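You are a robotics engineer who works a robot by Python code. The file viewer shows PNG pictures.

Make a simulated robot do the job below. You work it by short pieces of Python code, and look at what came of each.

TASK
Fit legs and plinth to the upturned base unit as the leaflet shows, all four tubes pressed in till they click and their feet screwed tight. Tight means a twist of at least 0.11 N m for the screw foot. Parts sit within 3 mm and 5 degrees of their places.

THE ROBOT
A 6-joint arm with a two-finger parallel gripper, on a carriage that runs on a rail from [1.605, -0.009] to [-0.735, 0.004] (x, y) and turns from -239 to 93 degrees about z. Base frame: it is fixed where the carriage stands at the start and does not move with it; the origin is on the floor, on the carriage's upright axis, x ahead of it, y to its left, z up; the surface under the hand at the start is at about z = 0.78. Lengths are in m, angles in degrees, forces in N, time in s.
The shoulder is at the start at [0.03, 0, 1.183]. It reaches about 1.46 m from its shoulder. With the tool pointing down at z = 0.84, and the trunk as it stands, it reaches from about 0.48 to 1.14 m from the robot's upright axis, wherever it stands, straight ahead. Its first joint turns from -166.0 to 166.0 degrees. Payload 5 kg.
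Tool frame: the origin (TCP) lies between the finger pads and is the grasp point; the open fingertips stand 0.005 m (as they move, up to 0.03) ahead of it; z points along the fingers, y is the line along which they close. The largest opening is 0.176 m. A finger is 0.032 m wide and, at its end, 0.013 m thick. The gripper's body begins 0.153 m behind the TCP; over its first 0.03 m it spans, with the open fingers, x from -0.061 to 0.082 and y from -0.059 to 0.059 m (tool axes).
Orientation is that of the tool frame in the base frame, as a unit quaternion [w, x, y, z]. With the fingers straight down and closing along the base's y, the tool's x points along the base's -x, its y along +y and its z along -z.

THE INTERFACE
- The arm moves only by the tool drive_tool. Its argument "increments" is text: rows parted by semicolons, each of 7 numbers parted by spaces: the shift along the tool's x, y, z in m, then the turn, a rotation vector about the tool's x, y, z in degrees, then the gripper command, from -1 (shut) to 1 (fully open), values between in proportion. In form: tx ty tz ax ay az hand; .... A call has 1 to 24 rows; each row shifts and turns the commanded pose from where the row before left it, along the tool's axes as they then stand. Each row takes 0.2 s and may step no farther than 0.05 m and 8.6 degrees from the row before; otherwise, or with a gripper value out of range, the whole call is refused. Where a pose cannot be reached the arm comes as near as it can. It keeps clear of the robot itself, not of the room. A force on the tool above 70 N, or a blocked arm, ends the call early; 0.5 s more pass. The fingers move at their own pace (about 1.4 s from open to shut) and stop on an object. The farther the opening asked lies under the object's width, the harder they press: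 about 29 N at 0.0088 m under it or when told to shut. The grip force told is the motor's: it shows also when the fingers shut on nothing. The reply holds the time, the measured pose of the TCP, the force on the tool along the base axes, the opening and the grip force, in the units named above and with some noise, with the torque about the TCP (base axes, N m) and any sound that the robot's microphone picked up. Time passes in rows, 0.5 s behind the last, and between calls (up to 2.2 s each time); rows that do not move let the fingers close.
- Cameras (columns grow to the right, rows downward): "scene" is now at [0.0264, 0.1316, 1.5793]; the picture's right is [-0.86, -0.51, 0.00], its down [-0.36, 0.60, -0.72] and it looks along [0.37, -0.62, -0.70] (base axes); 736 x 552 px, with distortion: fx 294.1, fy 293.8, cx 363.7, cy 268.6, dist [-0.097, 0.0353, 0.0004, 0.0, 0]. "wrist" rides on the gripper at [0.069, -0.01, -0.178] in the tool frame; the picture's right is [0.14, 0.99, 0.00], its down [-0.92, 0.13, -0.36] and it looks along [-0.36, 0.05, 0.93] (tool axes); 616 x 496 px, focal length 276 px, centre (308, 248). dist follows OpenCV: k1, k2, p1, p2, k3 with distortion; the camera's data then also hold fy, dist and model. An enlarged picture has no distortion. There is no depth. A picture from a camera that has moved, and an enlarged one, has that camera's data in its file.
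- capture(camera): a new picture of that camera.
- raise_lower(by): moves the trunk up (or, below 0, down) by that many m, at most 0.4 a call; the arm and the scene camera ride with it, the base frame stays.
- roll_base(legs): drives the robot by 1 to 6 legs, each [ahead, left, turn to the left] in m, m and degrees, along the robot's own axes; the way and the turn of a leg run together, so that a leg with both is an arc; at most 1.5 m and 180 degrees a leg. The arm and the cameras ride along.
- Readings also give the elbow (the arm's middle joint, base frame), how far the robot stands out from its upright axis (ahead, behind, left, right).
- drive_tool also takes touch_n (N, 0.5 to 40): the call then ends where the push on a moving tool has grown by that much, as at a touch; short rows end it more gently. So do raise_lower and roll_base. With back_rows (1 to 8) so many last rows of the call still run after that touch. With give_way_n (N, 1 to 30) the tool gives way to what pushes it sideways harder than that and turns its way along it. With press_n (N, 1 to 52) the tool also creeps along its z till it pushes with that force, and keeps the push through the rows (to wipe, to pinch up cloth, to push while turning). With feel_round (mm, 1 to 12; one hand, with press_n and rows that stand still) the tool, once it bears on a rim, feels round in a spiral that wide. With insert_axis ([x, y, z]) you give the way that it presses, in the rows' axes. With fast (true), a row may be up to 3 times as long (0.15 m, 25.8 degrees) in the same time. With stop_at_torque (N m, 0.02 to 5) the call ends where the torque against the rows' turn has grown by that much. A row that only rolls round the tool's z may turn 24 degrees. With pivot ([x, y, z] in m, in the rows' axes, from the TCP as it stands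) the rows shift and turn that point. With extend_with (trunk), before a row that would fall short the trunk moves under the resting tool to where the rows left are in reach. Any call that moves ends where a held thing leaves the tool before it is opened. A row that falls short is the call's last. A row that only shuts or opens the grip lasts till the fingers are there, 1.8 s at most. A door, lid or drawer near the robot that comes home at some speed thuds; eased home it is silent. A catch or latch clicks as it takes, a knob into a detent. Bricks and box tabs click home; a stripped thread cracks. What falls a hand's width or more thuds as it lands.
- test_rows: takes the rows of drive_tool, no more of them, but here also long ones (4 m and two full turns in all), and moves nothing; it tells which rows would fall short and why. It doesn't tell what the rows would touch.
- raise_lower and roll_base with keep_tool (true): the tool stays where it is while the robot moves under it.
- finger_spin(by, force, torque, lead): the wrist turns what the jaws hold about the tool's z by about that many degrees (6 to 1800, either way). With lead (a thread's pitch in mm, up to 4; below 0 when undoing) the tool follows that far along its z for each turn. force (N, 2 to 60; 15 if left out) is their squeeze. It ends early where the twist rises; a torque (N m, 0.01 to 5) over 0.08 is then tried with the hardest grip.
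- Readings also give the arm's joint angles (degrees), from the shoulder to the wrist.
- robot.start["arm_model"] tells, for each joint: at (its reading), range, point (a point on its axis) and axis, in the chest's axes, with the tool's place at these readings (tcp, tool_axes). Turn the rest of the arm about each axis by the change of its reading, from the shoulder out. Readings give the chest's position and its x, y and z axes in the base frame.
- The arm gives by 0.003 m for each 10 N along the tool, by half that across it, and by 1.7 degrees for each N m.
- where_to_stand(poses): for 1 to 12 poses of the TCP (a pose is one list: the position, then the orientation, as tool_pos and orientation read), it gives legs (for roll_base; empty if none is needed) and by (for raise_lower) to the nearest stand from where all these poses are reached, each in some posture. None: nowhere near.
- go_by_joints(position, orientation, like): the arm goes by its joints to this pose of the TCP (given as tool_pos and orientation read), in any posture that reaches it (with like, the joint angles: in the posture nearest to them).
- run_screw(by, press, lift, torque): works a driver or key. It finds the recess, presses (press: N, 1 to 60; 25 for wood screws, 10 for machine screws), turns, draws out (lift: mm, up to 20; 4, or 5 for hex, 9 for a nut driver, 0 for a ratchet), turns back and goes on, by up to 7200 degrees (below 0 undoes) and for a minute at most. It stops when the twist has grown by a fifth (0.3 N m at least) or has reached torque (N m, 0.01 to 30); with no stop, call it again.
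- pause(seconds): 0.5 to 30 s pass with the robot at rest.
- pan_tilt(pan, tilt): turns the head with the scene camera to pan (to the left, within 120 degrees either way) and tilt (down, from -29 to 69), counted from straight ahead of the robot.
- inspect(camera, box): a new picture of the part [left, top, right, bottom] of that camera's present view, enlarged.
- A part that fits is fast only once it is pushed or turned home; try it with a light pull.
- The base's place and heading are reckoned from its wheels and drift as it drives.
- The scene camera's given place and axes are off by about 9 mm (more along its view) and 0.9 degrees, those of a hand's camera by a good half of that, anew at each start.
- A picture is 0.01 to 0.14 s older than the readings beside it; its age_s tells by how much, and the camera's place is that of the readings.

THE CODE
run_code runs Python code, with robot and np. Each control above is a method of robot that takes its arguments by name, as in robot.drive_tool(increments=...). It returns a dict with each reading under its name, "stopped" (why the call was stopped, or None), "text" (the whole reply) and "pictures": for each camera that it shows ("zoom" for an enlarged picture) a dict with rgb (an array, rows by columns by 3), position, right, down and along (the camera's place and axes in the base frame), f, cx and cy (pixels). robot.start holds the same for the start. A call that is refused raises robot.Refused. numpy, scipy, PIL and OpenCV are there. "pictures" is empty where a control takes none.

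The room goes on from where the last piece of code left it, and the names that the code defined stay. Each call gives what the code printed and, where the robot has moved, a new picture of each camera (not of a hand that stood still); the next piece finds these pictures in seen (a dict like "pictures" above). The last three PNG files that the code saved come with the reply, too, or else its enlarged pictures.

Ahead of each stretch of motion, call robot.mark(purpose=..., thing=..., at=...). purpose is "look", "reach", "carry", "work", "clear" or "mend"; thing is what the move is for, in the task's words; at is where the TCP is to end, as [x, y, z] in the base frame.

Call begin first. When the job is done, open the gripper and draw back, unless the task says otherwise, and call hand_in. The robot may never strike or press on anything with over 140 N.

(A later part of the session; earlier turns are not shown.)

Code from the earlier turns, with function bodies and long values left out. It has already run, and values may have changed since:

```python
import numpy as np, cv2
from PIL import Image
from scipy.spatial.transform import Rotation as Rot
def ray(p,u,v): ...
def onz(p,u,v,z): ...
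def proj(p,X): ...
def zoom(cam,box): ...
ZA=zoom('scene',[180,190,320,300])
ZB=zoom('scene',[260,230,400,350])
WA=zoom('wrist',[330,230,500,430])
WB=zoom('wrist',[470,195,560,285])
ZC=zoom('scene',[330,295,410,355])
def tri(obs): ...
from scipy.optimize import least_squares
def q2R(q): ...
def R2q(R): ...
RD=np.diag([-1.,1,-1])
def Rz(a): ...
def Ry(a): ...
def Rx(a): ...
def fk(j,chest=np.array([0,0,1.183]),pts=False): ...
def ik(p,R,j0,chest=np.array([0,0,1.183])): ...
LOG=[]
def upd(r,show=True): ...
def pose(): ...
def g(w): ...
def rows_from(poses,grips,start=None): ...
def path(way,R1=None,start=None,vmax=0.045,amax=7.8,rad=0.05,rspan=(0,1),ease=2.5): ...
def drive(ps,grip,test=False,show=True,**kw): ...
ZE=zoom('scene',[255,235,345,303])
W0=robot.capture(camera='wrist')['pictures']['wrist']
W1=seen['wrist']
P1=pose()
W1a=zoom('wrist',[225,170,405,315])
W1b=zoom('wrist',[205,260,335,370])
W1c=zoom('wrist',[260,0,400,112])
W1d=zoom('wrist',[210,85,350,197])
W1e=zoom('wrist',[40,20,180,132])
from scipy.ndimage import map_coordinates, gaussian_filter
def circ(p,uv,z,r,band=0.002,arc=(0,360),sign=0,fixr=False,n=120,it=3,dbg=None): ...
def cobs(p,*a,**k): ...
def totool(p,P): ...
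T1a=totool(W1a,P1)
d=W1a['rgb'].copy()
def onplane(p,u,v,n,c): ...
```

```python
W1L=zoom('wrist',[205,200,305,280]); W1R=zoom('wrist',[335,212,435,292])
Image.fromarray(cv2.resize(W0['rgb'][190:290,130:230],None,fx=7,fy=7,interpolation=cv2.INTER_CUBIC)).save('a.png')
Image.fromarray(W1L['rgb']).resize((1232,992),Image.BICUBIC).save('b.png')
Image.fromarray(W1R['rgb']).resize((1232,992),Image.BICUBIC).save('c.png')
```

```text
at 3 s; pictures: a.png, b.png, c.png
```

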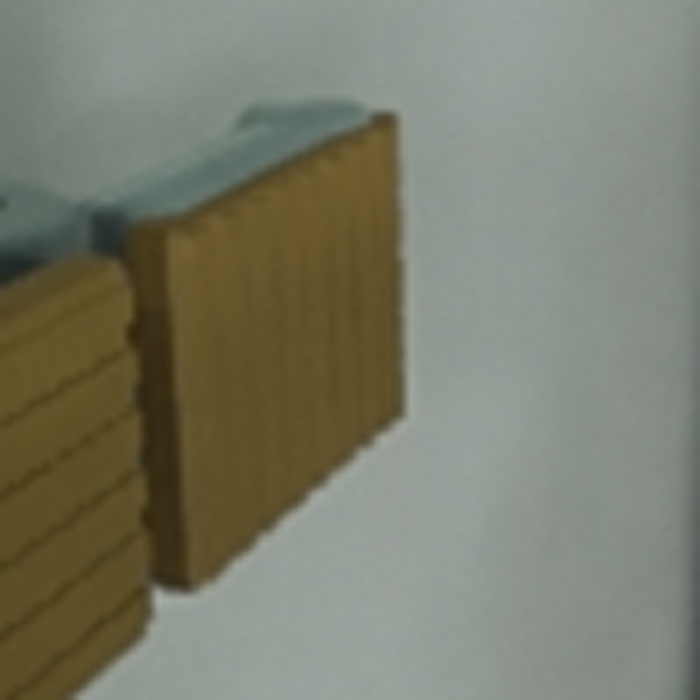

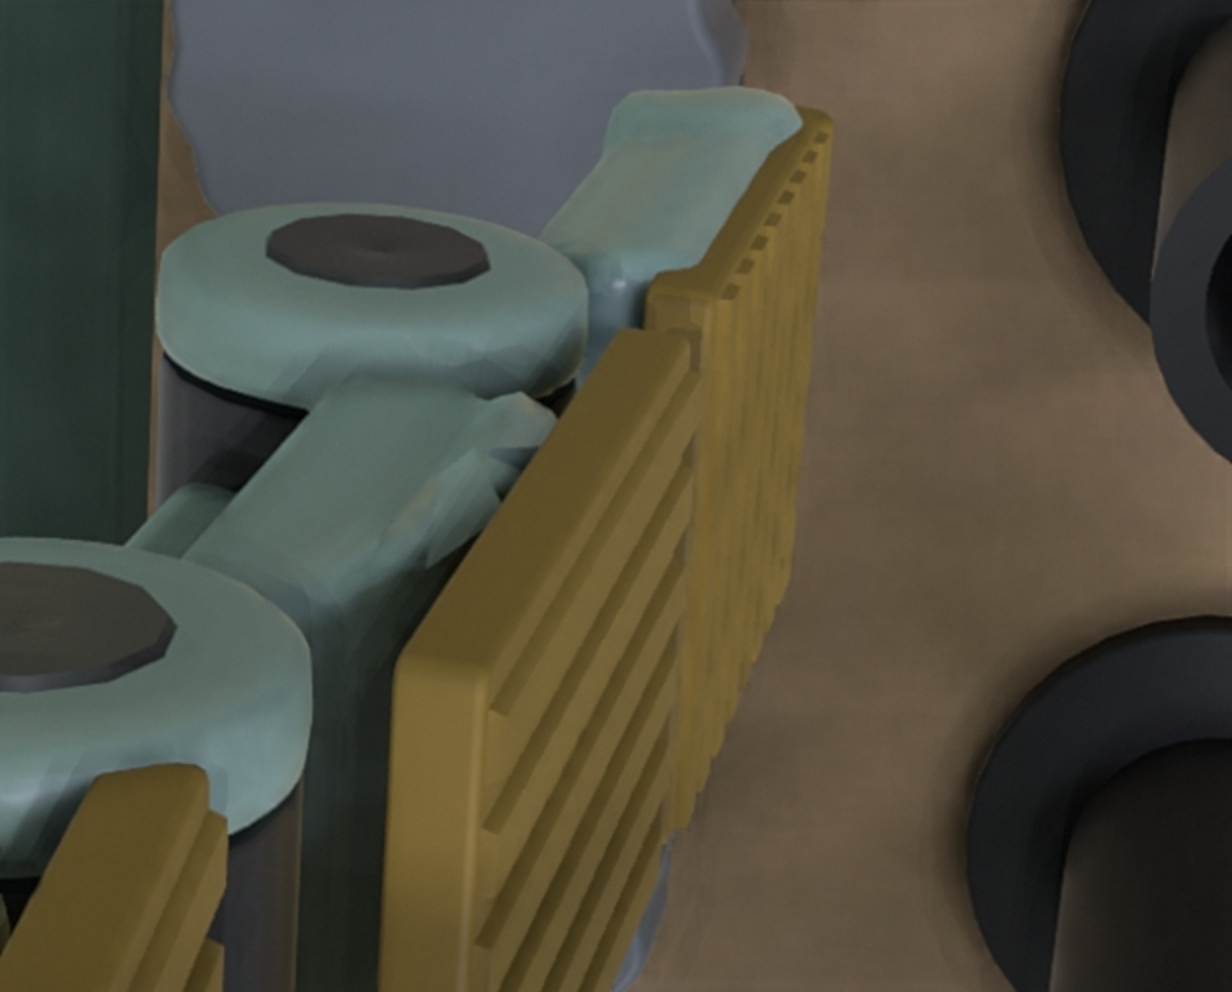

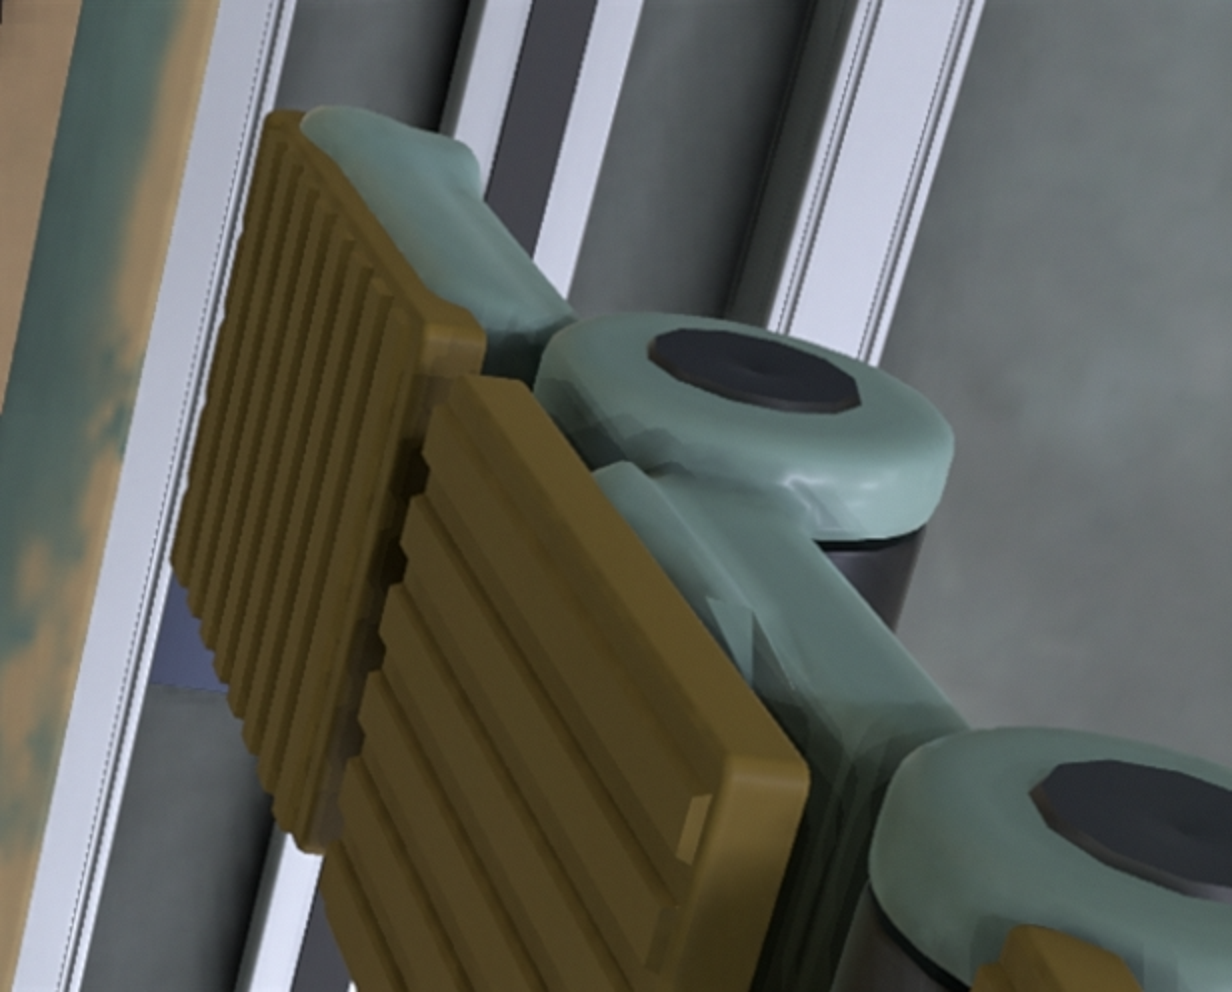

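```python
P0=(np.array(robot.start['tool_pos']),q2R(robot.start['orientation']))
T0=totool(W0,P0);print({k:T0[k] for k in('position','right','down','along')})
def corr(p,x):
    """apply mount error x (shift, rotvec in camera axes) to a picture's stated pose"""
    q=dict(p);C=np.stack([p['right'],p['down'],p['along']],1)
    q['position']=np.array(p['position'])+C@x[:3];C=C@Rot.from_rotvec(x[3:6]).as_matrix()
    q['right'],q['down'],q['along']=C.T;return q
TL,TR,TA=totool(W1L,P1),totool(W1R,P1),totool(WA,P0)
h=lambda u,v:((u+.5)/2-.5,(v+.5)/2-.5)
a7=lambda u,v:(130+(u+.5)/7-.5,190+(v+.5)/7-.5)
PADS=[(TL,h(833,118),1,-1,.0659,0,0),(TL,h(790,578),-1,-1,.0659,0,0),(TL,h(713,300),1,-1,.0659,0,1),(TL,h(684,830),-1,-1,.0659,0,1),
(TR,h(268,114),1,1,.0659,0,0),(TR,h(169,560),-1,1,.0659,0,0),(TR,h(420,322),1,1,.0659,0,1),(TR,h(300,850),-1,1,.0659,0,1),
(T0,a7(396,114),1,-1,.1759,1,0),(T0,a7(405,413),-1,-1,.1759,1,0),(T0,a7(175,222),1,-1,.1759,1,1),(T0,a7(192,592),-1,-1,.1759,1,1),
(TA,(367,27),1,1,.1759,1,0),(TA,(333,124),-1,1,.1759,1,0),(TA,(411,200),-1,1,.1759,1,1)]
OBS={}
def add(name,cam,o): OBS.setdefault(name,[]).append((cam,{k:v for k,v in o[0].items() if k!='rgb'},o[1],o[2]))
add('t3','w',cobs(W1a,(305,187),.873,.011,sign=1));add('t3','s',cobs(ZE,(487,443),.873,.011,sign=1))
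add('t2','w',cobs(W1a,(267,424),.873,.011,sign=1));add('t2','w',cobs(WA,(464,369),.873,.011,sign=1));add('t2','s',cobs(ZE,(334,371),.873,.011,sign=1))
add('t1','w',cobs(W1b,(415,412),.873,.011,sign=1));add('t1','w',cobs(WA,(429,438),.873,.011,sign=1));add('t1','s',cobs(ZE,(188,302),.873,.011,sign=1))
add('rh','w',cobs(W1d,(502,244),.807,.0085,sign=1));add('rh','s',cobs(ZC,(60,161),.807,.0085,sign=1))
add('fh','w',cobs(W1b,(172,234),.807,.011,sign=1,arc=(-100,100)));add('fh','w',cobs(WA,(312,368),.807,.011,sign=1));add('fh','s',cobs(ZE,(335,298),.807,.011,sign=1))
add('ringA','w',cobs(W1e,(198,240),.83,.0165,sign=-1,band=.003));add('ringA','w',cobs(WA,(221,108),.83,.0165,sign=-1,band=.003))
add('shelf','w',(W1c,113,34));add('shelf','w',(WB,134,232));add('shelf','s',(ZC,427,183))
add('spin','w',(WB,319,209));add('spin','s',(ZC,521,91))
add('leaf','w',(WA,130,131));add('leaf','w',(W1e,157,477));add('leaf','s',(ZB,560,150))
add('rackc','w',(W1b,517,366));add('rackc','s',(ZE,106,428))
def bundle(verbose=True):
    names=list(OBS);X0=[tri([(p,u,v) for c,p,u,v in OBS[n]])[0] for n in names]
    def f(x):
        w,s=x[:6],x[6:12];zt=x[12:14];ln,hw,dy=x[14:17];X=x[17:].reshape(-1,3)
        res=[w[:3]/.004,w[3:]/.007,s[:3]/.008,s[3:]/.012,[(zt[0]-.027)/.003,(zt[1]-.005)/.001,(hw-.0155)/.001,dy/.0007]]
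        for p,uv,sx,sy,wd,k,b in PADS:
            q=corr(p,w);Y=np.array([sx*hw,sy*(wd/2+dy),zt[k]-b*ln])
            res.append((proj(q,Y)[0]-uv)/p['f']/.002)
        for n,Y in zip(names,X):
            for c,p,u,v in OBS[n]:
                res.append((proj(corr(p,w if c=='w' else s),Y)[0]-(u,v))/p['f']/.0015)
        return np.concatenate(res)
    so=least_squares(f,np.r_[np.zeros(12),.027,.005,.035,.016,0,np.ravel(X0)],loss='soft_l1',x_scale=.001)
    x=so.x;cov=np.linalg.inv(so.jac.T@so.jac);sd=np.sqrt(np.diag(cov))
    if verbose:
        print('wrist',x[:3]*1000,np.degrees(x[3:6]),'sd',sd[:3]*1000,np.degrees(sd[3:6]));print('scene',x[6:9]*1000,np.degrees(x[9:12]));print('pad',x[12:17],'rms',np.sqrt(np.mean(so.fun**2)))
        for i,n in enumerate(names): print(n,x[17+3*i:20+3*i],sd[17+3*i:20+3*i]*1000)
    return x[:6],x[6:12],dict(zip(names,x[17:].reshape(-1,3))),so
CW,CS,PT,so=bundle();print(np.round(so.fun,1))
print(corr(T0,CW)['position'])
```

```text
{'position': array([ 0.0682, -0.0091, -0.1778]), 'right': array([ 0.1372,  0.9906, -0.002 ]), 'down': array([-0.9238,  0.1273, -0.3611]), 'along': array([-0.3573,  0.0513,  0.9325])}
wrist [-3.1544  0.5305 -1.6544] [-0.1514 -0.1766 -0.0418] sd [0.7222 0.8286 1.3973] [0.1899 0.1776 0.1159]
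scene [-10.491    6.0779  -4.0107] [0.2142 0.2236 0.3159]
pad [0.0312 0.0048 0.0415 0.0157 0.0007] rms 1.1066433105407707
t3 [ 0.4891 -0.3236  0.8703] [1.106  0.5001 3.5087]
t2 [ 0.5714 -0.3245  0.8678] [1.3926 0.5736 2.7096]
t1 [ 0.6529 -0.3253  0.8676] [1.9269 0.6524 2.7587]
rh [ 0.4076 -0.3233  0.8047] [0.7821 0.6392 3.4006]
fh [ 0.6509 -0.4069  0.8021] [1.6769 1.014  2.7483]
ringA [ 0.3806 -0.5654  0.8304] [0.9532 1.0754 1.5976]
shelf [ 0.2922 -0.3797  0.8013] [1.1819 0.7438 2.5345]
spin [ 0.2577 -0.3818  0.8759] [1.0448 1.9108 2.6966]
leaf [ 0.4346 -0.6197  0.7805] [1.1451 1.3057 1.704 ]
rackc [ 0.6867 -0.2903  0.8024] [3.2437 0.7988 4.3869]
[-0.8  0.1 -0.4 -0.4 -0.4 -0.1 -1.3  0.8 -0.5  0.3  0.3  0.5  1.4 -0.2
  0.2  1.  -0.5 -0.5 -0.6 -0.4  2.9  0.3  0.2  2.4  1.5 -0.4  2.1 -0.3
 -1.5  0.6 -1.8  0.1 -0.2 -0.1 -0.7 -0.2 -0.7  2.8  1.2  0.8  0.8 -2.3
  2.3 -2.4 -5.5 -0.4  0.   0.1  0.4  0.1 -0.3 -0.   0.2  0.1 -0.3  0.5
 -0.2 -0.5  0.1  0.9 -0.6  0.4  0.1  0.2  1.2 -0.1  0.4 -0.  -0.3  0.2
  0.7 -0.3  0.1 -0.1 -0.2  0.3  0.2 -0.7 -1.4  1.5 -1.9  1.   0.  -0.3
 -0.7 -0.3  0.1 -0.   0.2  0.1  2.7 -0.9  0.  -0.2 -0.3 -0.3]
[ 0.0679 -0.0122 -0.1796]
at 3 s; pictures: none, as the robot has not moved
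```

```python
for i in range(2):
    c=robot.capture(camera='wrist');print({k:v for k,v in c.items() if k not in('pictures',)},c['pictures']['wrist']['position'],c['pictures']['wrist']['along'])
robot.mark(purpose='reach',thing='first tube',at=[0.4885,-0.3236,0.847])
ps=path([[0.4885,-0.3236,0.91],[0.4885,-0.3236,0.847]],RD,vmax=0.028,rspan=(0,.5))
r=drive(ps,g(0.05))
```

```text
{'stopped': None, 'text': 'taken', 'taken': ''} [ 0.4122 -0.3359  1.1381] [ 0.3506  0.0465 -0.9354]
{'stopped': None, 'text': 'taken', 'taken': ''} [ 0.4122 -0.3359  1.1381] [ 0.3506  0.0465 -0.9354]
time: 5.0
tool_pos: [0.4899, -0.3213, 0.8451]
orientation: [0.002, 0.0, 1.0, 0.003]
wrist_force: [-0.2, -0.5, -0.9]
torque: [-0.06, -0.04, 0.04]
grip_width: 0.0496
grip_force: 0.0
joint angles: [35.3, 41.3, 0.0, 132.1, 3.5, 6.6, -38.8]
elbow: [0.4075, -0.2658, 1.6399]
joints allow a turn about the tool's z of: [210.0, -130.0]
trunk travel left (down, up): [-0.15, 0.2]
robot x, y, heading: [-0.0024, -0.0004, -0.1]
stands out: [1.836, 0.966, 0.329, 0.39]
chest position: [0.0008, -0.0007, 1.183]
chest axes: [[1.0, 0.0, 0.0], [0.0, 1.0, -0.0001], [0.0, 0.0001, 1.0]]
head pan, tilt: [-59.4, 44.2]
at 5 s; pictures: scene, wrist
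```

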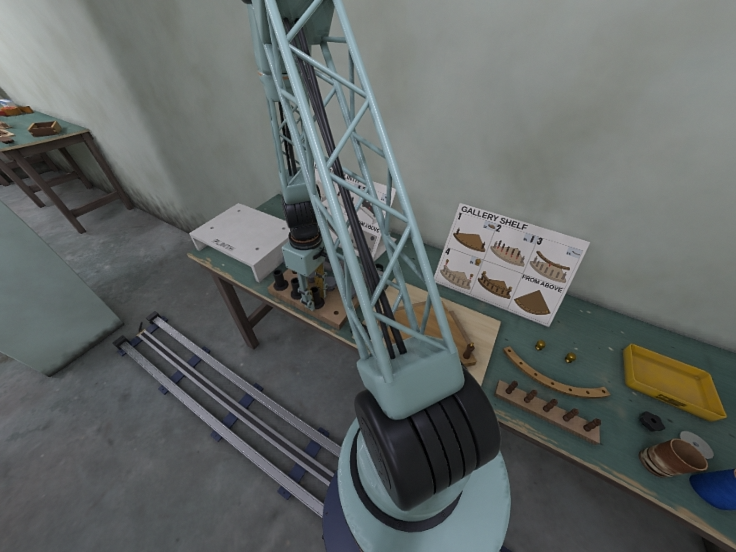

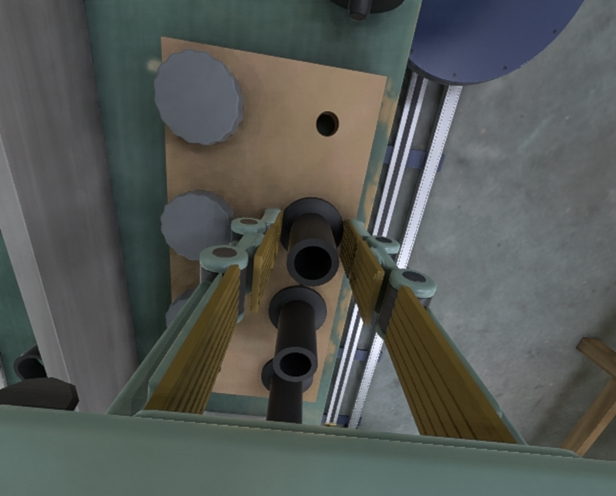

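```python
W2=seen['wrist'];P2=pose();T2=totool(W2,P2);print({k:T2[k] for k in('position','right','down','along')})
for L in [robot.start]+LOG:
    a,b=fk(L['joint angles'],np.array(L['chest position']));print(a,np.array(L['tool_pos'])-a,np.array(R2q(b)),L['orientation'])
W2a=zoom('wrist',[250,190,370,287]);W2b=zoom('wrist',[245,290,355,390]);W2c=zoom('wrist',[275,80,385,170])
add('t3','w',cobs(W2a,proj(W2a,onz(W2,315,262,.868))[0],.868,.011,sign=1))
add('t2','w',cobs(W2b,proj(W2b,onz(W2,295,363,.868))[0],.868,.011,sign=1))
add('rh','w',cobs(W2c,proj(W2c,onz(W2,327,124,.803))[0],.803,.0085,sign=1))
add('rackc','w',(W2,317,402))
CW,CS,PT,so=bundle();print(np.round(so.fun,1))
S2=zoom('scene',[270,240,350,320])
```

```text
{'position': array([ 0.0694, -0.0097, -0.1775]), 'right': array([ 0.1387,  0.9903, -0.0013]), 'down': array([-0.9229,  0.1288, -0.3631]), 'along': array([-0.3595,  0.0516,  0.9317])}
[ 0.2356 -0.72    1.1168] [-0.0012  0.0011 -0.0004] [-0. -0.  1. -0.] [0.001, 0.0, 1.0, 0.0]
[ 0.4802 -0.3274  0.959 ] [-0.0003  0.0002  0.0014] [-0.0046  0.0007  1.     -0.002 ] [-0.004, 0.001, 1.0, -0.003]
[ 0.4903 -0.3233  0.8463] [-0.0004  0.002  -0.0012] [ 0.0021 -0.0002  1.      0.0028] [0.002, 0.0, 1.0, 0.003]
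wrist [-5.0069  0.0066 -1.7687] [-0.3056  0.3163 -0.0459] sd [0.5206 0.6358 1.4482] [0.1248 0.1283 0.0971]
scene [-9.9026  2.3628 -1.3759] [0.013  0.1955 0.6356]
pad [0.0312 0.0047 0.0415 0.0157 0.0007] rms 1.2692696935865924
t3 [ 0.488  -0.3229  0.8751] [1.1416 0.3925 2.7926]
t2 [ 0.5685 -0.3234  0.8737] [1.2169 0.4576 1.8502]
t1 [ 0.6484 -0.3244  0.8736] [1.5244 0.5911 2.0863]
rh [ 0.4087 -0.3222  0.8067] [0.582  0.3947 2.9798]
fh [ 0.6477 -0.4043  0.8074] [1.439  0.7713 2.142 ]
ringA [ 0.3817 -0.5627  0.8313] [0.8129 0.956  1.7732]
shelf [ 0.2932 -0.379   0.8026] [1.2796 0.7344 3.431 ]
spin [ 0.2571 -0.3799  0.8788] [0.9771 1.6642 2.3435]
leaf [ 0.4356 -0.6163  0.7809] [0.9086 1.0054 1.7364]
rackc [ 0.6816 -0.288   0.8091] [2.1455 0.8658 2.3524]
[-1.3  0.  -0.4 -0.8  0.8 -0.1 -1.2  0.3 -0.2  0.   0.3  0.9  1.4 -0.3
  0.2  1.1 -0.6 -0.7 -0.9 -0.6  3.6  0.4  0.7  2.6  1.4 -0.5  1.8 -0.5
 -0.7  0.8 -1.4  0.1 -0.5 -0.3 -1.3 -0.1 -0.4  3.2  1.3  1.6  0.4 -2.1
  1.7 -2.6 -5.5 -0.5  1.1  0.7  0.2 -0.6 -0.4 -0.4  1.1  0.5  0.5 -0.1
 -0.2  0.1 -0.8 -0.3 -0.1  0.1  0.1 -0.2 -0.1  0.2  0.5  2.2  0.5  0.1
 -0.3 -0.6  0.1  0.3  0.  -0.4  0.4 -0.2  0.3 -0.4 -0.6  1.2  0.3 -0.8
 -5.6  2.4 -2.2  0.9  0.  -0.2 -0.3 -0.2 -0.1  0.3  0.2 -0.   1.3 -0.5
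  2.5 -0.4 -0.2  0.3 -1.2  0.2]
at 5 s; pictures: 042_zoom.png, 043_zoom.png, 044_zoom.png
```

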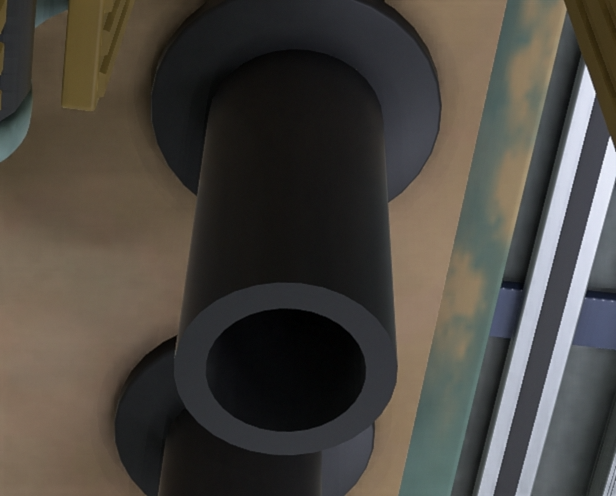

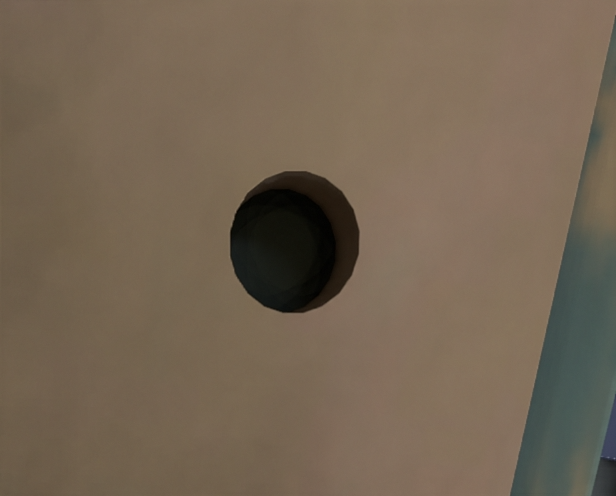

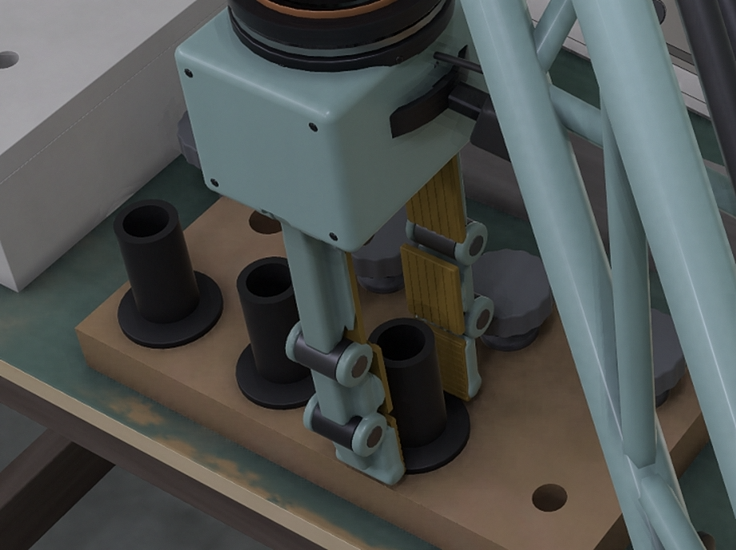

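```python
OBS={};RAD={}
def strip(p): return {k:v for k,v in p.items() if k!='rgb'}
def vid(p): return tuple(np.round(p['position'],4))
def addp(name,cam,p,u,v,sd=.003): OBS.setdefault(name,[]).append((cam,strip(p),np.array([u,v],float),None,sd))
def addc(name,cam,p,uv,z,r,rk=None,sd=.0007,**k):
    c,r2,e=circ(p,uv,z,r,**k);print(name,cam,c,r2,e)
    OBS.setdefault(name,[]).append((cam,strip(p),proj(p,c)[0],(rk,r2/(p['position'][2]-z)) if rk else None,sd))
    if rk: RAD.setdefault(rk,r2)
def zuv(pz,pw,u,v): o,d=ray(pw,u,v);return proj(pz,o+d)[0]
addc('t3','w',W1a,(305,187),.873,.011,'bore',sign=1);addc('t3','s',ZE,(487,443),.873,.011,sign=1);addc('t3','w',W2a,zuv(W2a,W2,315,262),.873,.011,'bore',sign=1)
addc('t2','w',W1a,(267,424),.873,.011,'bore',sign=1);addc('t2','w',WA,(464,369),.873,.011,sign=1);addc('t2','s',ZE,(334,371),.873,.011,sign=1);addc('t2','w',W2b,(286,369),.873,.011,'bore',sign=1)
addc('t1','w',W1b,(415,412),.873,.011,'bore',sign=1);addc('t1','w',WA,(429,438),.873,.011,sign=1);addc('t1','s',ZE,(188,302),.873,.011,sign=1)
addc('rh','w',W1d,(502,244),.807,.0085,'rh',sign=1);addc('rh','s',ZC,(60,161),.807,.0085,sign=1);addc('rh','w',W2c,(295,241),.807,.0085,'rh',sign=1,band=.001)
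addc('f3','w',W1a,(302,135),.812,.0267,'fl',sign=1,arc=(60,300),sd=.0015);addc('f3','w',W2a,zuv(W2a,W2,312,224),.812,.0267,'fl',sign=1,arc=(100,260),sd=.002)
addc('fh','w',WA,(312,368),.807,.011,sign=1);addc('fh','s',ZE,(335,298),.807,.011,sign=1);addc('fh','w',W1b,(172,234),.807,.011,sign=1,arc=(-100,100),sd=.0015)
addc('ringA','w',W1e,(198,240),.83,.0165,sign=-1,band=.003,sd=.0015);addc('ringA','w',WA,(221,108),.83,.0165,sign=-1,band=.003,sd=.002)
addp('shelf','w',W1c,113,34);addp('shelf','w',WB,134,232);addp('shelf','s',ZC,427,183)
addp('spin','w',WB,319,209);addp('spin','s',ZC,521,91)
addp('leaf','w',WA,130,131);addp('leaf','w',W1e,157,477);addp('leaf','s',ZB,560,150)
addp('rackc','w',W1b,517,366,.0015);addp('rackc','s',ZE,106,428,.0015);addp('rackc','w',W2,317,402)
addp('rackd','w',W1d,52,14,.001);addp('rackd','s',ZB,522,292,.0015);addp('rackd','w',W2,161,37)
addp('racke','w',W1,361,110);addp('racke','s',ZC,88,267,.001);addp('racke','w',W2,387,76)
VIEW={vid(W0):P0,vid(W1):P1,vid(W2):P2}
def vcorr(p,x,P):
    q=dict(p);R=Rot.from_rotvec(x[3:]).as_matrix();t=P[0]
    q['position']=t+R@(np.array(p['position'])-t)+x[:3]
    for k in('right','down','along'): q[k]=R@np.array(p[k])
    return q
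LEVEL=[('t1','t2'),('t2','t3'),('rh','fh'),('rh','rackc'),('rh','rackd'),('rh','racke')];PLUMB=[('t3','f3')]
def bundle(verbose=True):
    names=list(OBS);X0=[PT[n] if n in PT else (tri([(o[1],*o[2]) for o in OBS[n]])[0] if len(OBS[n])>1 else onz(OBS[n][0][1],*OBS[n][0][2],.87)) for n in names]
    vs=list(VIEW);rk=list(RAD);nv=len(vs);o0=17+6*nv+len(rk)
    def f(x):
        w,s=x[:6],x[6:12];zt=x[12:14];ln,hw,dy=x[14:17];V=x[17:17+6*nv].reshape(-1,6);RR=dict(zip(rk,x[17+6*nv:o0]));X=dict(zip(names,x[o0:].reshape(-1,3)))
        res=[w[:3]/.004,w[3:]/.007,s[:3]/.008,s[3:]/.012,[(zt[0]-.029)/.002,(zt[1]-.005)/.001,(hw-.0155)/.001,dy/.0007],V[:,:3].ravel()/.0008,V[:,3:].ravel()/.0015]
        for p,uv,sx,sy,wd,k,b in PADS:
            Y=np.array([sx*hw,sy*(wd/2+dy),zt[k]-b*ln]);res.append((proj(corr(p,w),Y)[0]-uv)/p['f']/.004)
        for n in names:
            for c,p,uv,ra,sd in OBS[n]:
                q=vcorr(corr(p,w),V[vs.index(vid(p))],VIEW[vid(p)]) if c=='w' else corr(p,s)
                res.append((proj(q,X[n])[0]-uv)/p['f']/sd)
                if ra: res.append([(RR[ra[0]]/(q['position'][2]-X[n][2])/ra[1]-1)/.006])
        res.append([(X[a][2]-X[b][2])/.0003 for a,b in LEVEL])
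        for a,b in PLUMB: res.append((X[a]-X[b])[:2]/.0005)
        return np.concatenate(res)
    so=least_squares(f,np.r_[CW,CS,.03,.005,.041,.016,0,np.zeros(6*nv),[RAD[k] for k in rk],np.ravel(X0)],loss='soft_l1',x_scale=.001,max_nfev=25)
    x=so.x;sd=np.sqrt(np.diag(np.linalg.pinv(so.jac.T@so.jac)));V=dict(zip(vs,x[17:17+6*nv].reshape(-1,6)))
    if verbose:
        print('wrist',x[:3]*1000,np.degrees(x[3:6]),'sd',sd[:3]*1000,np.degrees(sd[3:6]));print('scene',x[6:9]*1000,np.degrees(x[9:12]));print('pad',x[12:17],'rms',np.sqrt(np.mean(so.fun**2)),dict(zip(rk,x[17+6*nv:o0])))
        for v in vs: print('view',v[2],np.round(V[v][:3]*1000,1),np.round(np.degrees(V[v][3:]),2))
        for i,n in enumerate(names): print(n,x[o0+3*i:o0+3+3*i],np.round(sd[o0+3*i:o0+3+3*i]*1000,1))
    return x[:6],x[6:12],dict(zip(names,x[o0:].reshape(-1,3))),V,so
CW,CS,PT,VC,so=bundle();print(np.round(so.fun,1))
```

```text
t3 w [ 0.4865 -0.32    0.873 ] 0.01129 0.041
t3 s [ 0.4828 -0.3276  0.873 ] 0.0113 0.071
t3 w [ 0.4874 -0.3187  0.873 ] 0.01127 0.025
t2 w [ 0.566  -0.3209  0.873 ] 0.01122 0.048
t2 w [ 0.563  -0.3269  0.873 ] 0.01035 0.208
t2 s [ 0.5625 -0.3275  0.873 ] 0.0113 0.063
t2 w [ 0.5662 -0.3195  0.873 ] 0.0112 0.043
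t1 w [ 0.6451 -0.3216  0.873 ] 0.01121 0.051
t1 w [ 0.6415 -0.3283  0.873 ] 0.01034 0.216
t1 s [ 0.6422 -0.3273  0.873 ] 0.01129 0.078
rh w [ 0.4062 -0.3195  0.807 ] 0.00835 0.044
rh s [ 0.4029 -0.3274  0.807 ] 0.00836 0.047
rh w [ 0.4079 -0.3183  0.807 ] 0.00837 0.024
f3 w [ 0.4854 -0.3205  0.812 ] 0.02669 0.069
f3 w [ 0.4855 -0.3188  0.812 ] 0.02886 0.253
fh w [ 0.6415 -0.4067  0.807 ] 0.0111 0.185
fh s [ 0.642  -0.4065  0.807 ] 0.0118 0.091
fh w [ 0.6443 -0.4015  0.807 ] 0.01184 0.049
ringA w [ 0.3797 -0.5601  0.83  ] 0.01821 0.34
ringA w [ 0.3779 -0.5614  0.83  ] 0.02011 0.488
wrist [-4.1896 -0.2899 -0.7997] [-0.41    0.1073 -0.1923] sd [0.6889 0.7999 1.7285] [0.1839 0.167  0.1471]
scene [-6.265   5.4074 -6.2906] [ 0.2139 -0.0104  0.2939]
pad [0.0306 0.0047 0.0411 0.0156 0.0004] rms 1.140721172545374 {'bore': np.float64(0.0113524362330572), 'rh': np.float64(0.00843282485947992), 'fl': np.float64(0.027545849443014178)}
view 1.2941 [ 0.2 -0.   0. ] [-0.01 -0.03  0.03]
view 1.1381 [ 0.2  0.5 -0. ] [ 0.02 -0.01  0.02]
view 1.0223 [-0.4 -0.6 -0. ] [-0.    0.   -0.06]
t3 [ 0.4892 -0.3229  0.8716] [1.  0.8 2.2]
t2 [ 0.5699 -0.3233  0.8715] [1.4 0.9 2.2]
t1 [ 0.6506 -0.3237  0.8714] [1.8 1.  2.2]
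rh [ 0.4088 -0.3226  0.8053] [1.  0.9 2.3]
f3 [ 0.4891 -0.3228  0.8066] [1.2 0.9 3.7]
fh [ 0.6501 -0.4041  0.8053] [1.8 1.1 2.3]
ringA [ 0.3829 -0.5634  0.8299] [1.2 1.2 2.3]
shelf [ 0.2939 -0.3791  0.8011] [1.7 1.3 3.9]
spin [ 0.2574 -0.3816  0.8776] [1.7 2.3 3.3]
leaf [ 0.4371 -0.6171  0.78  ] [1.5 1.7 2.8]
rackc [ 0.6854 -0.2882  0.8053] [2.  1.3 2.4]
rackd [ 0.373  -0.438   0.8053] [1.1 1.  2.3]
racke [ 0.3735 -0.2877  0.8054] [1.1 1.1 2.3]
[ -1.   -0.1  -0.2  -1.    0.3  -0.5  -0.8   0.7  -0.8   0.3  -0.    0.4
   0.8  -0.3   0.1   0.6   0.3  -0.    0.1   0.2   0.6  -0.   -0.6  -0.8
  -0.   -0.1  -0.3   0.3   0.3  -0.1   0.2  -0.    0.   -0.7  -0.1  -0.4
  -0.3  -0.3   1.8   0.2   0.3   1.2   0.7  -0.1   0.9  -0.1  -0.6   0.6
  -1.    0.2  -0.4  -0.5  -0.7  -0.5  -0.3   1.2   0.5   0.2   0.5  -0.8
   1.   -1.1  -3.   -0.    0.   -0.4  -0.4  -0.1   0.2   0.    0.1  -1.
  -0.    0.    0.6   0.2  -0.3  -0.2   0.1  -0.1   0.1  -0.1  -0.2  -0.2
   0.7   0.2   0.3  -0.2   0.2  -0.3   0.5   0.5   0.4  -0.4   0.3  -0.2
  -0.5   0.4  -0.5   2.2  -0.5   0.9 -12.   -0.1  -0.2   0.5  -0.4   0.5
   0.5   0.2  -0.2  -0.4   0.7   0.3  -0.6  -1.9   1.2  -1.8   0.6   0.
  -0.3  -0.5  -0.3   0.    0.1   0.    0.1   0.5   0.    0.5  -0.1  -0.3
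  -0.2  -1.    0.    0.    0.3  -0.1  -0.6   0.1  -0.6  -0.1   0.9  -0.
   1.2  -0.3  -0.3  -0.2  -0.3   0.   -0.    0.1  -0.2   0.3  -0.1]
at 5 s; pictures: none, as the robot has not moved
```

```python
OBS['f3']=OBS['f3'][:1]
for z in (.865,.87): print(z,[onz(corr(ZA,CS),*uv,z) for uv in [(184,192),(415,297),(545,199),(321,109)]])
print(onz(corr(ZA,CS),424,461,.778),[onz(corr(ZA,CS),397,378,z) for z in (.865,.87)])
robot.mark(purpose='reach',thing='first tube',at=[0.489,-0.323,0.846])
r=upd(robot.drive_tool(increments='0 0 0 0 0 0 -1'))
```

```text
0.865 [array([ 1.0863, -0.3869,  0.865 ]), array([ 0.812 , -0.3849,  0.865 ]), array([ 0.8111, -0.535 ,  0.865 ]), array([ 1.085 , -0.5375,  0.865 ])]
0.87 [array([ 1.0789, -0.3832,  0.87  ]), array([ 0.8065, -0.3812,  0.87  ]), array([ 0.8056, -0.5303,  0.87  ]), array([ 1.0776, -0.5327,  0.87  ])]
[ 0.7556 -0.3079  0.778 ] [array([ 0.7553, -0.3106,  0.865 ]), array([ 0.7502, -0.3074,  0.87  ])]
time: 5.8
tool_pos: [0.49, -0.3216, 0.8453]
orientation: [0.002, 0.0, 1.0, 0.003]
wrist_force: [0.2, 0.0, 0.6]
mean force: [-0.1, -0.4, 0.05]
torque: [0.01, -0.01, 0.01]
grip_width: 0.0322
grip_force: 29.3
joint angles: [35.3, 41.3, 0.0, 132.1, 3.5, 6.6, -38.8]
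elbow: [0.4075, -0.2658, 1.6399]
joints allow a turn about the tool's z of: [210.0, -130.0]
trunk travel left (down, up): [-0.15, 0.2]
robot x, y, heading: [-0.0024, -0.0004, -0.1]
stands out: [1.836, 0.966, 0.329, 0.39]
chest position: [0.0008, -0.0008, 1.183]
chest axes: [[1.0, 0.0, 0.0], [0.0, 1.0, 0.0], [0.0, 0.0, 1.0]]
head pan, tilt: [-59.4, 44.2]
at 6 s; pictures: scene, wrist
```

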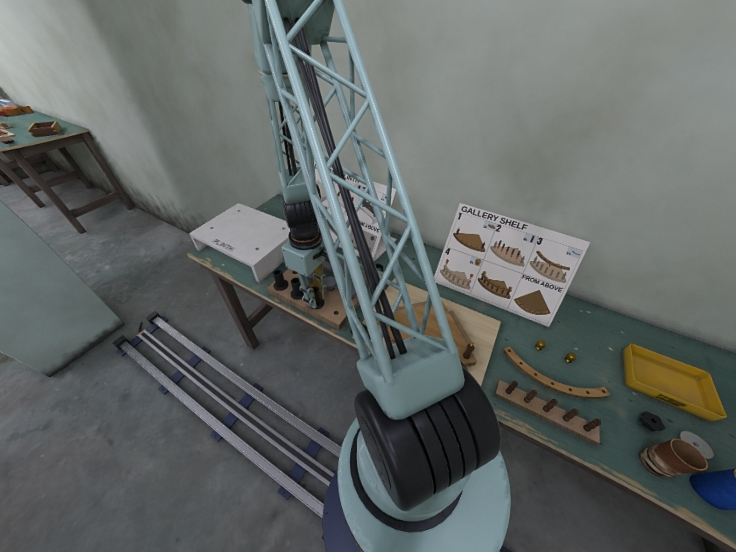

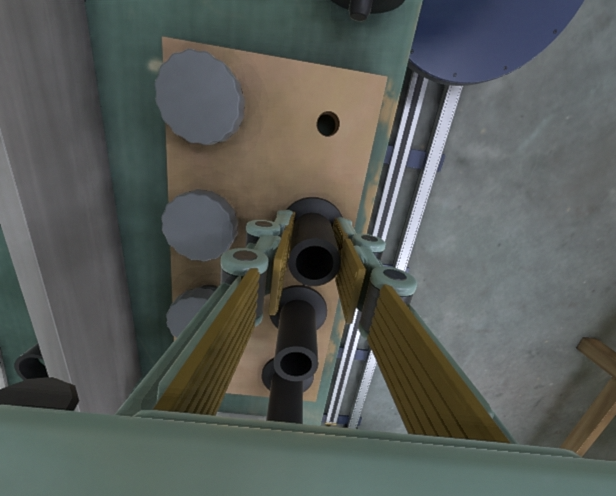

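```python
W3a=zoom('wrist',[250,190,370,287]);P3=pose()
print('in hand',circ(corr(W3a,CW),zuv(W3a,W2,315,262),.8716,.0113,sign=1),P3[0])
robot.mark(purpose='carry',thing='first tube',at=[0.812,-0.385,0.905])
ps=path([[0.490,-0.322,0.975],[0.69,-0.385,0.975]],RD,rad=0.06,rspan=(.2,.8))
r=drive(ps,-1)
```

```text
in hand (array([ 0.4894, -0.3215,  0.8716]), np.float64(0.01146), np.float64(0.023)) [ 0.49   -0.3216  0.8453]
time: 8.1
tool_pos: [0.6894, -0.3855, 0.9761]
orientation: [0.001, 0.001, 1.0, 0.0]
wrist_force: [0.1, 0.7, 0.2]
torque: [0.02, 0.0, -0.01]
grip_width: 0.0322
grip_force: 29.0
joint angles: [30.4, 39.2, 0.0, 103.9, 0.2, 37.0, -30.5]
elbow: [0.4117, -0.2247, 1.6583]
joints allow a turn about the tool's z of: [200.0, -140.0]
trunk travel left (down, up): [-0.15, 0.2]
robot x, y, heading: [-0.0024, -0.0004, -0.1]
stands out: [1.836, 0.966, 0.329, 0.454]
chest position: [0.0007, -0.0008, 1.183]
chest axes: [[1.0, 0.0, 0.0001], [0.0, 1.0, 0.0], [-0.0001, 0.0, 1.0]]
head pan, tilt: [-59.4, 44.2]
at 8 s; pictures: scene, wrist, 047_zoom.png
```

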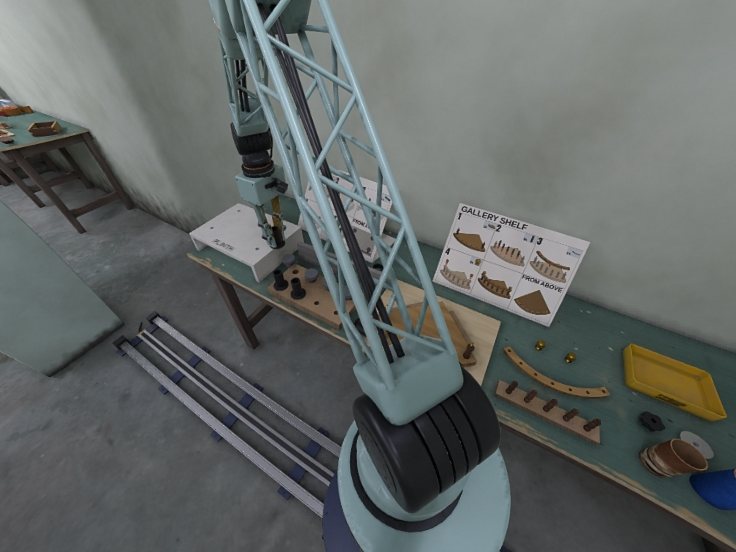

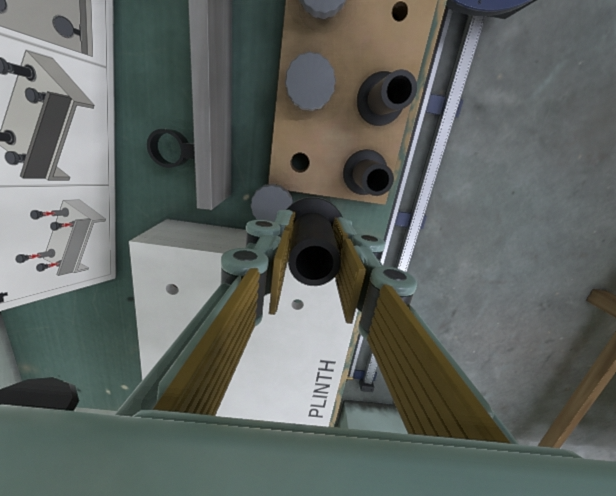

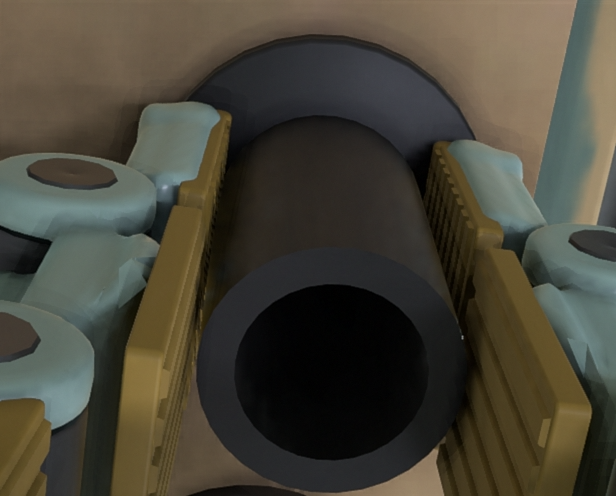

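```python
W4=seen['wrist'];P4=pose();VIEW[vid(W4)]=P4
W4a=zoom('wrist',[245,235,355,323]);W4b=zoom('wrist',[120,215,230,303]);W4c=zoom('wrist',[325,62,465,215]);W4d=zoom('wrist',[135,110,335,230]);W4e=zoom('wrist',[350,0,450,80])
addc('hFL','w',W4a,zuv(W4a,W4,297,304),.865,.0075,'hole',sign=1);addc('hBL','w',W4b,zuv(W4b,W4,172,289),.865,.0075,'hole',sign=1)
for n,uv in dict(hFR=(184,192),hFL=(415,297),hBL=(545,199),hBR=(321,109)).items(): addc(n,'s',ZA,uv,.865,.0075,sign=1,sd=.001)
addc('t2','w',W4c,zuv(W4c,W4,400,89),.872,.011,'bore',sign=1);addc('t1','w',W4c,zuv(W4c,W4,379,180),.872,.011,'bore',sign=1)
addc('fh','w',W4d,zuv(W4d,W4,300,162),.805,.0118,sign=1)
addp('rackc','w',W4,386,204)
LEVEL+=[('hFL','hBL'),('hFL','hFR'),('hFL','hBR')]
CW,CS,PT,VC,so=bundle()
Image.fromarray(W4a['rgb']).save('a.png');Image.fromarray(W4b['rgb']).save('b.png');Image.fromarray(W4d['rgb']).save('c.png')
```

```text
hFL w [ 0.8057 -0.3822  0.865 ] 0.00754 0.052
hBL w [ 0.8047 -0.5323  0.865 ] 0.00756 0.071
hFR s [ 1.0733 -0.3872  0.865 ] 0.00713 0.287
hFL s [ 0.8037 -0.3879  0.865 ] 0.00736 0.156
hBL s [ 0.8029 -0.5367  0.865 ] 0.00718 0.23
hBR s [ 1.072  -0.5364  0.865 ] 0.00713 0.314
t2 w [ 0.5668 -0.3198  0.872 ] 0.01127 0.039
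t1 w [ 0.6466 -0.3208  0.872 ] 0.01122 0.041
fh w [ 0.6456 -0.4011  0.805 ] 0.01175 0.063
wrist [-4.5177 -0.0116 -0.8525] [-0.3297  0.194  -0.1669] sd [0.6621 0.6933 1.7239] [0.1442 0.1599 0.1248]
scene [-9.5657  4.9788 -3.6747] [0.1948 0.2008 0.3341]
pad [0.0307 0.0047 0.0412 0.0156 0.0004] rms 0.552440115628749 {'bore': np.float64(0.01128902990122073), 'rh': np.float64(0.008398300501025373), 'fl': np.float64(0.027055405187433993), 'hole': np.float64(0.007553021567932371)}
view 1.2941 [0.2 0.1 0.1] [-0.   -0.03  0.04]
view 1.1381 [-0.1  0.3 -0.5] [ 0.01 -0.   -0.01]
view 1.0223 [-0.9 -0.7  0.1] [ 0.    0.01 -0.07]
view 1.1527 [0.4 0.1 0.2] [ 0.01 -0.01  0.02]
t3 [ 0.4884 -0.3231  0.8725] [0.9 0.7 2. ]
t2 [ 0.5686 -0.3236  0.8725] [1.  0.7 2. ]
t1 [ 0.6487 -0.3241  0.8724] [1.1 0.7 2. ]
rh [ 0.4083 -0.3228  0.8065] [1.  0.8 2.1]
f3 [ 0.4885 -0.3232  0.8079] [1.  0.8 3.9]
fh [ 0.6482 -0.4043  0.8065] [1.2 0.8 2.1]
ringA [ 0.3824 -0.563   0.8302] [1.1 1.2 2.3]
shelf [ 0.2937 -0.379   0.8018] [1.8 1.3 4.2]
spin [ 0.257  -0.3813  0.8783] [1.6 2.2 3.1]
leaf [ 0.4363 -0.6166  0.7802] [1.4 1.6 2.7]
rackc [ 0.6833 -0.2888  0.8065] [1.4 1.  2.1]
rackd [ 0.3727 -0.4377  0.8065] [1.1 0.9 2.1]
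racke [ 0.3731 -0.2879  0.8065] [1.1 1.  2.1]
hFL [ 0.8087 -0.385   0.8658] [2.2 0.9 3.1]
hBL [ 0.808  -0.5354  0.8658] [2.3 1.7 3.1]
hFR [ 1.0812 -0.3874  0.8658] [4.6 2.6 3.1]
hBR [ 1.0793 -0.5374  0.8658] [4.7 3.  3.1]
at 8 s; pictures: a.png, b.png, c.png
```

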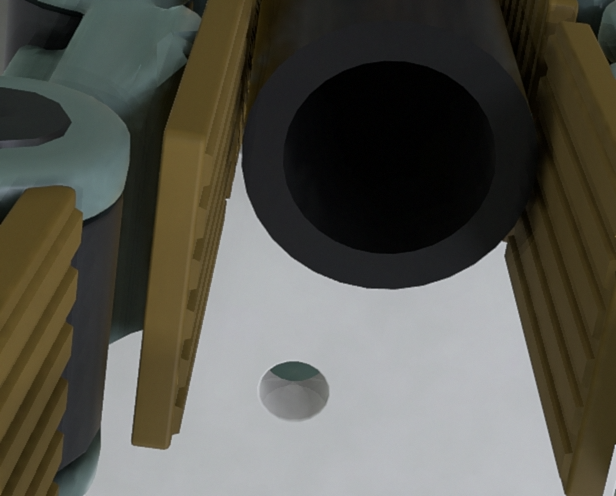

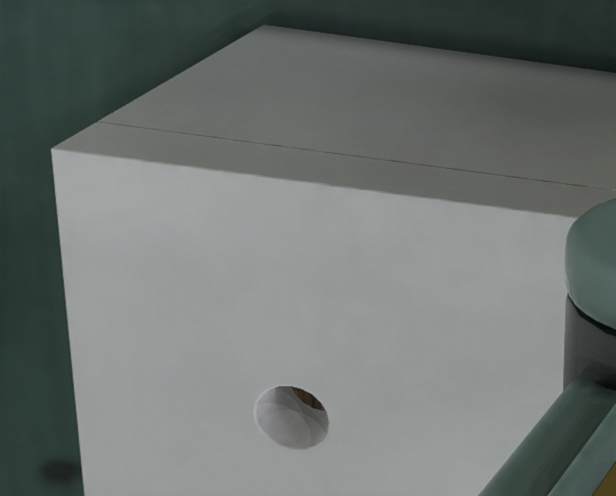

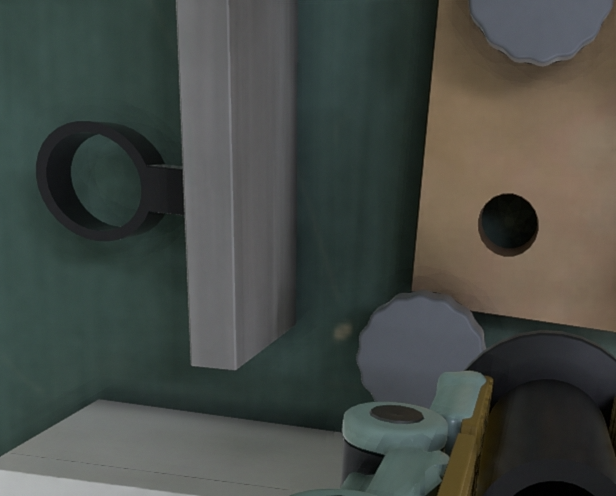

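```python
ps=path([[0.8093,-0.385,0.965],[0.8093,-0.385,0.927]],RD,rad=0.04,vmax=0.035)
r=drive(ps,-1)
```

```text
time: 10.0
tool_pos: [0.8093, -0.3846, 0.9272]
orientation: [0.002, 0.001, 1.0, 0.0]
wrist_force: [0.0, 0.7, -0.3]
torque: [0.02, 0.0, 0.0]
grip_width: 0.0322
grip_force: 28.9
joint angles: [26.3, 48.7, 0.0, 88.9, 0.3, 42.3, -26.5]
elbow: [0.4919, -0.2317, 1.5773]
joints allow a turn about the tool's z of: [200.0, -140.0]
trunk travel left (down, up): [-0.15, 0.2]
robot x, y, heading: [-0.0024, -0.0004, -0.1]
stands out: [1.836, 0.966, 0.329, 0.451]
chest position: [0.0007, -0.0008, 1.183]
chest axes: [[1.0, 0.0, 0.0], [0.0, 1.0, 0.0], [0.0, 0.0, 1.0]]
head pan, tilt: [-59.4, 44.2]
at 10 s; pictures: scene, wrist
```

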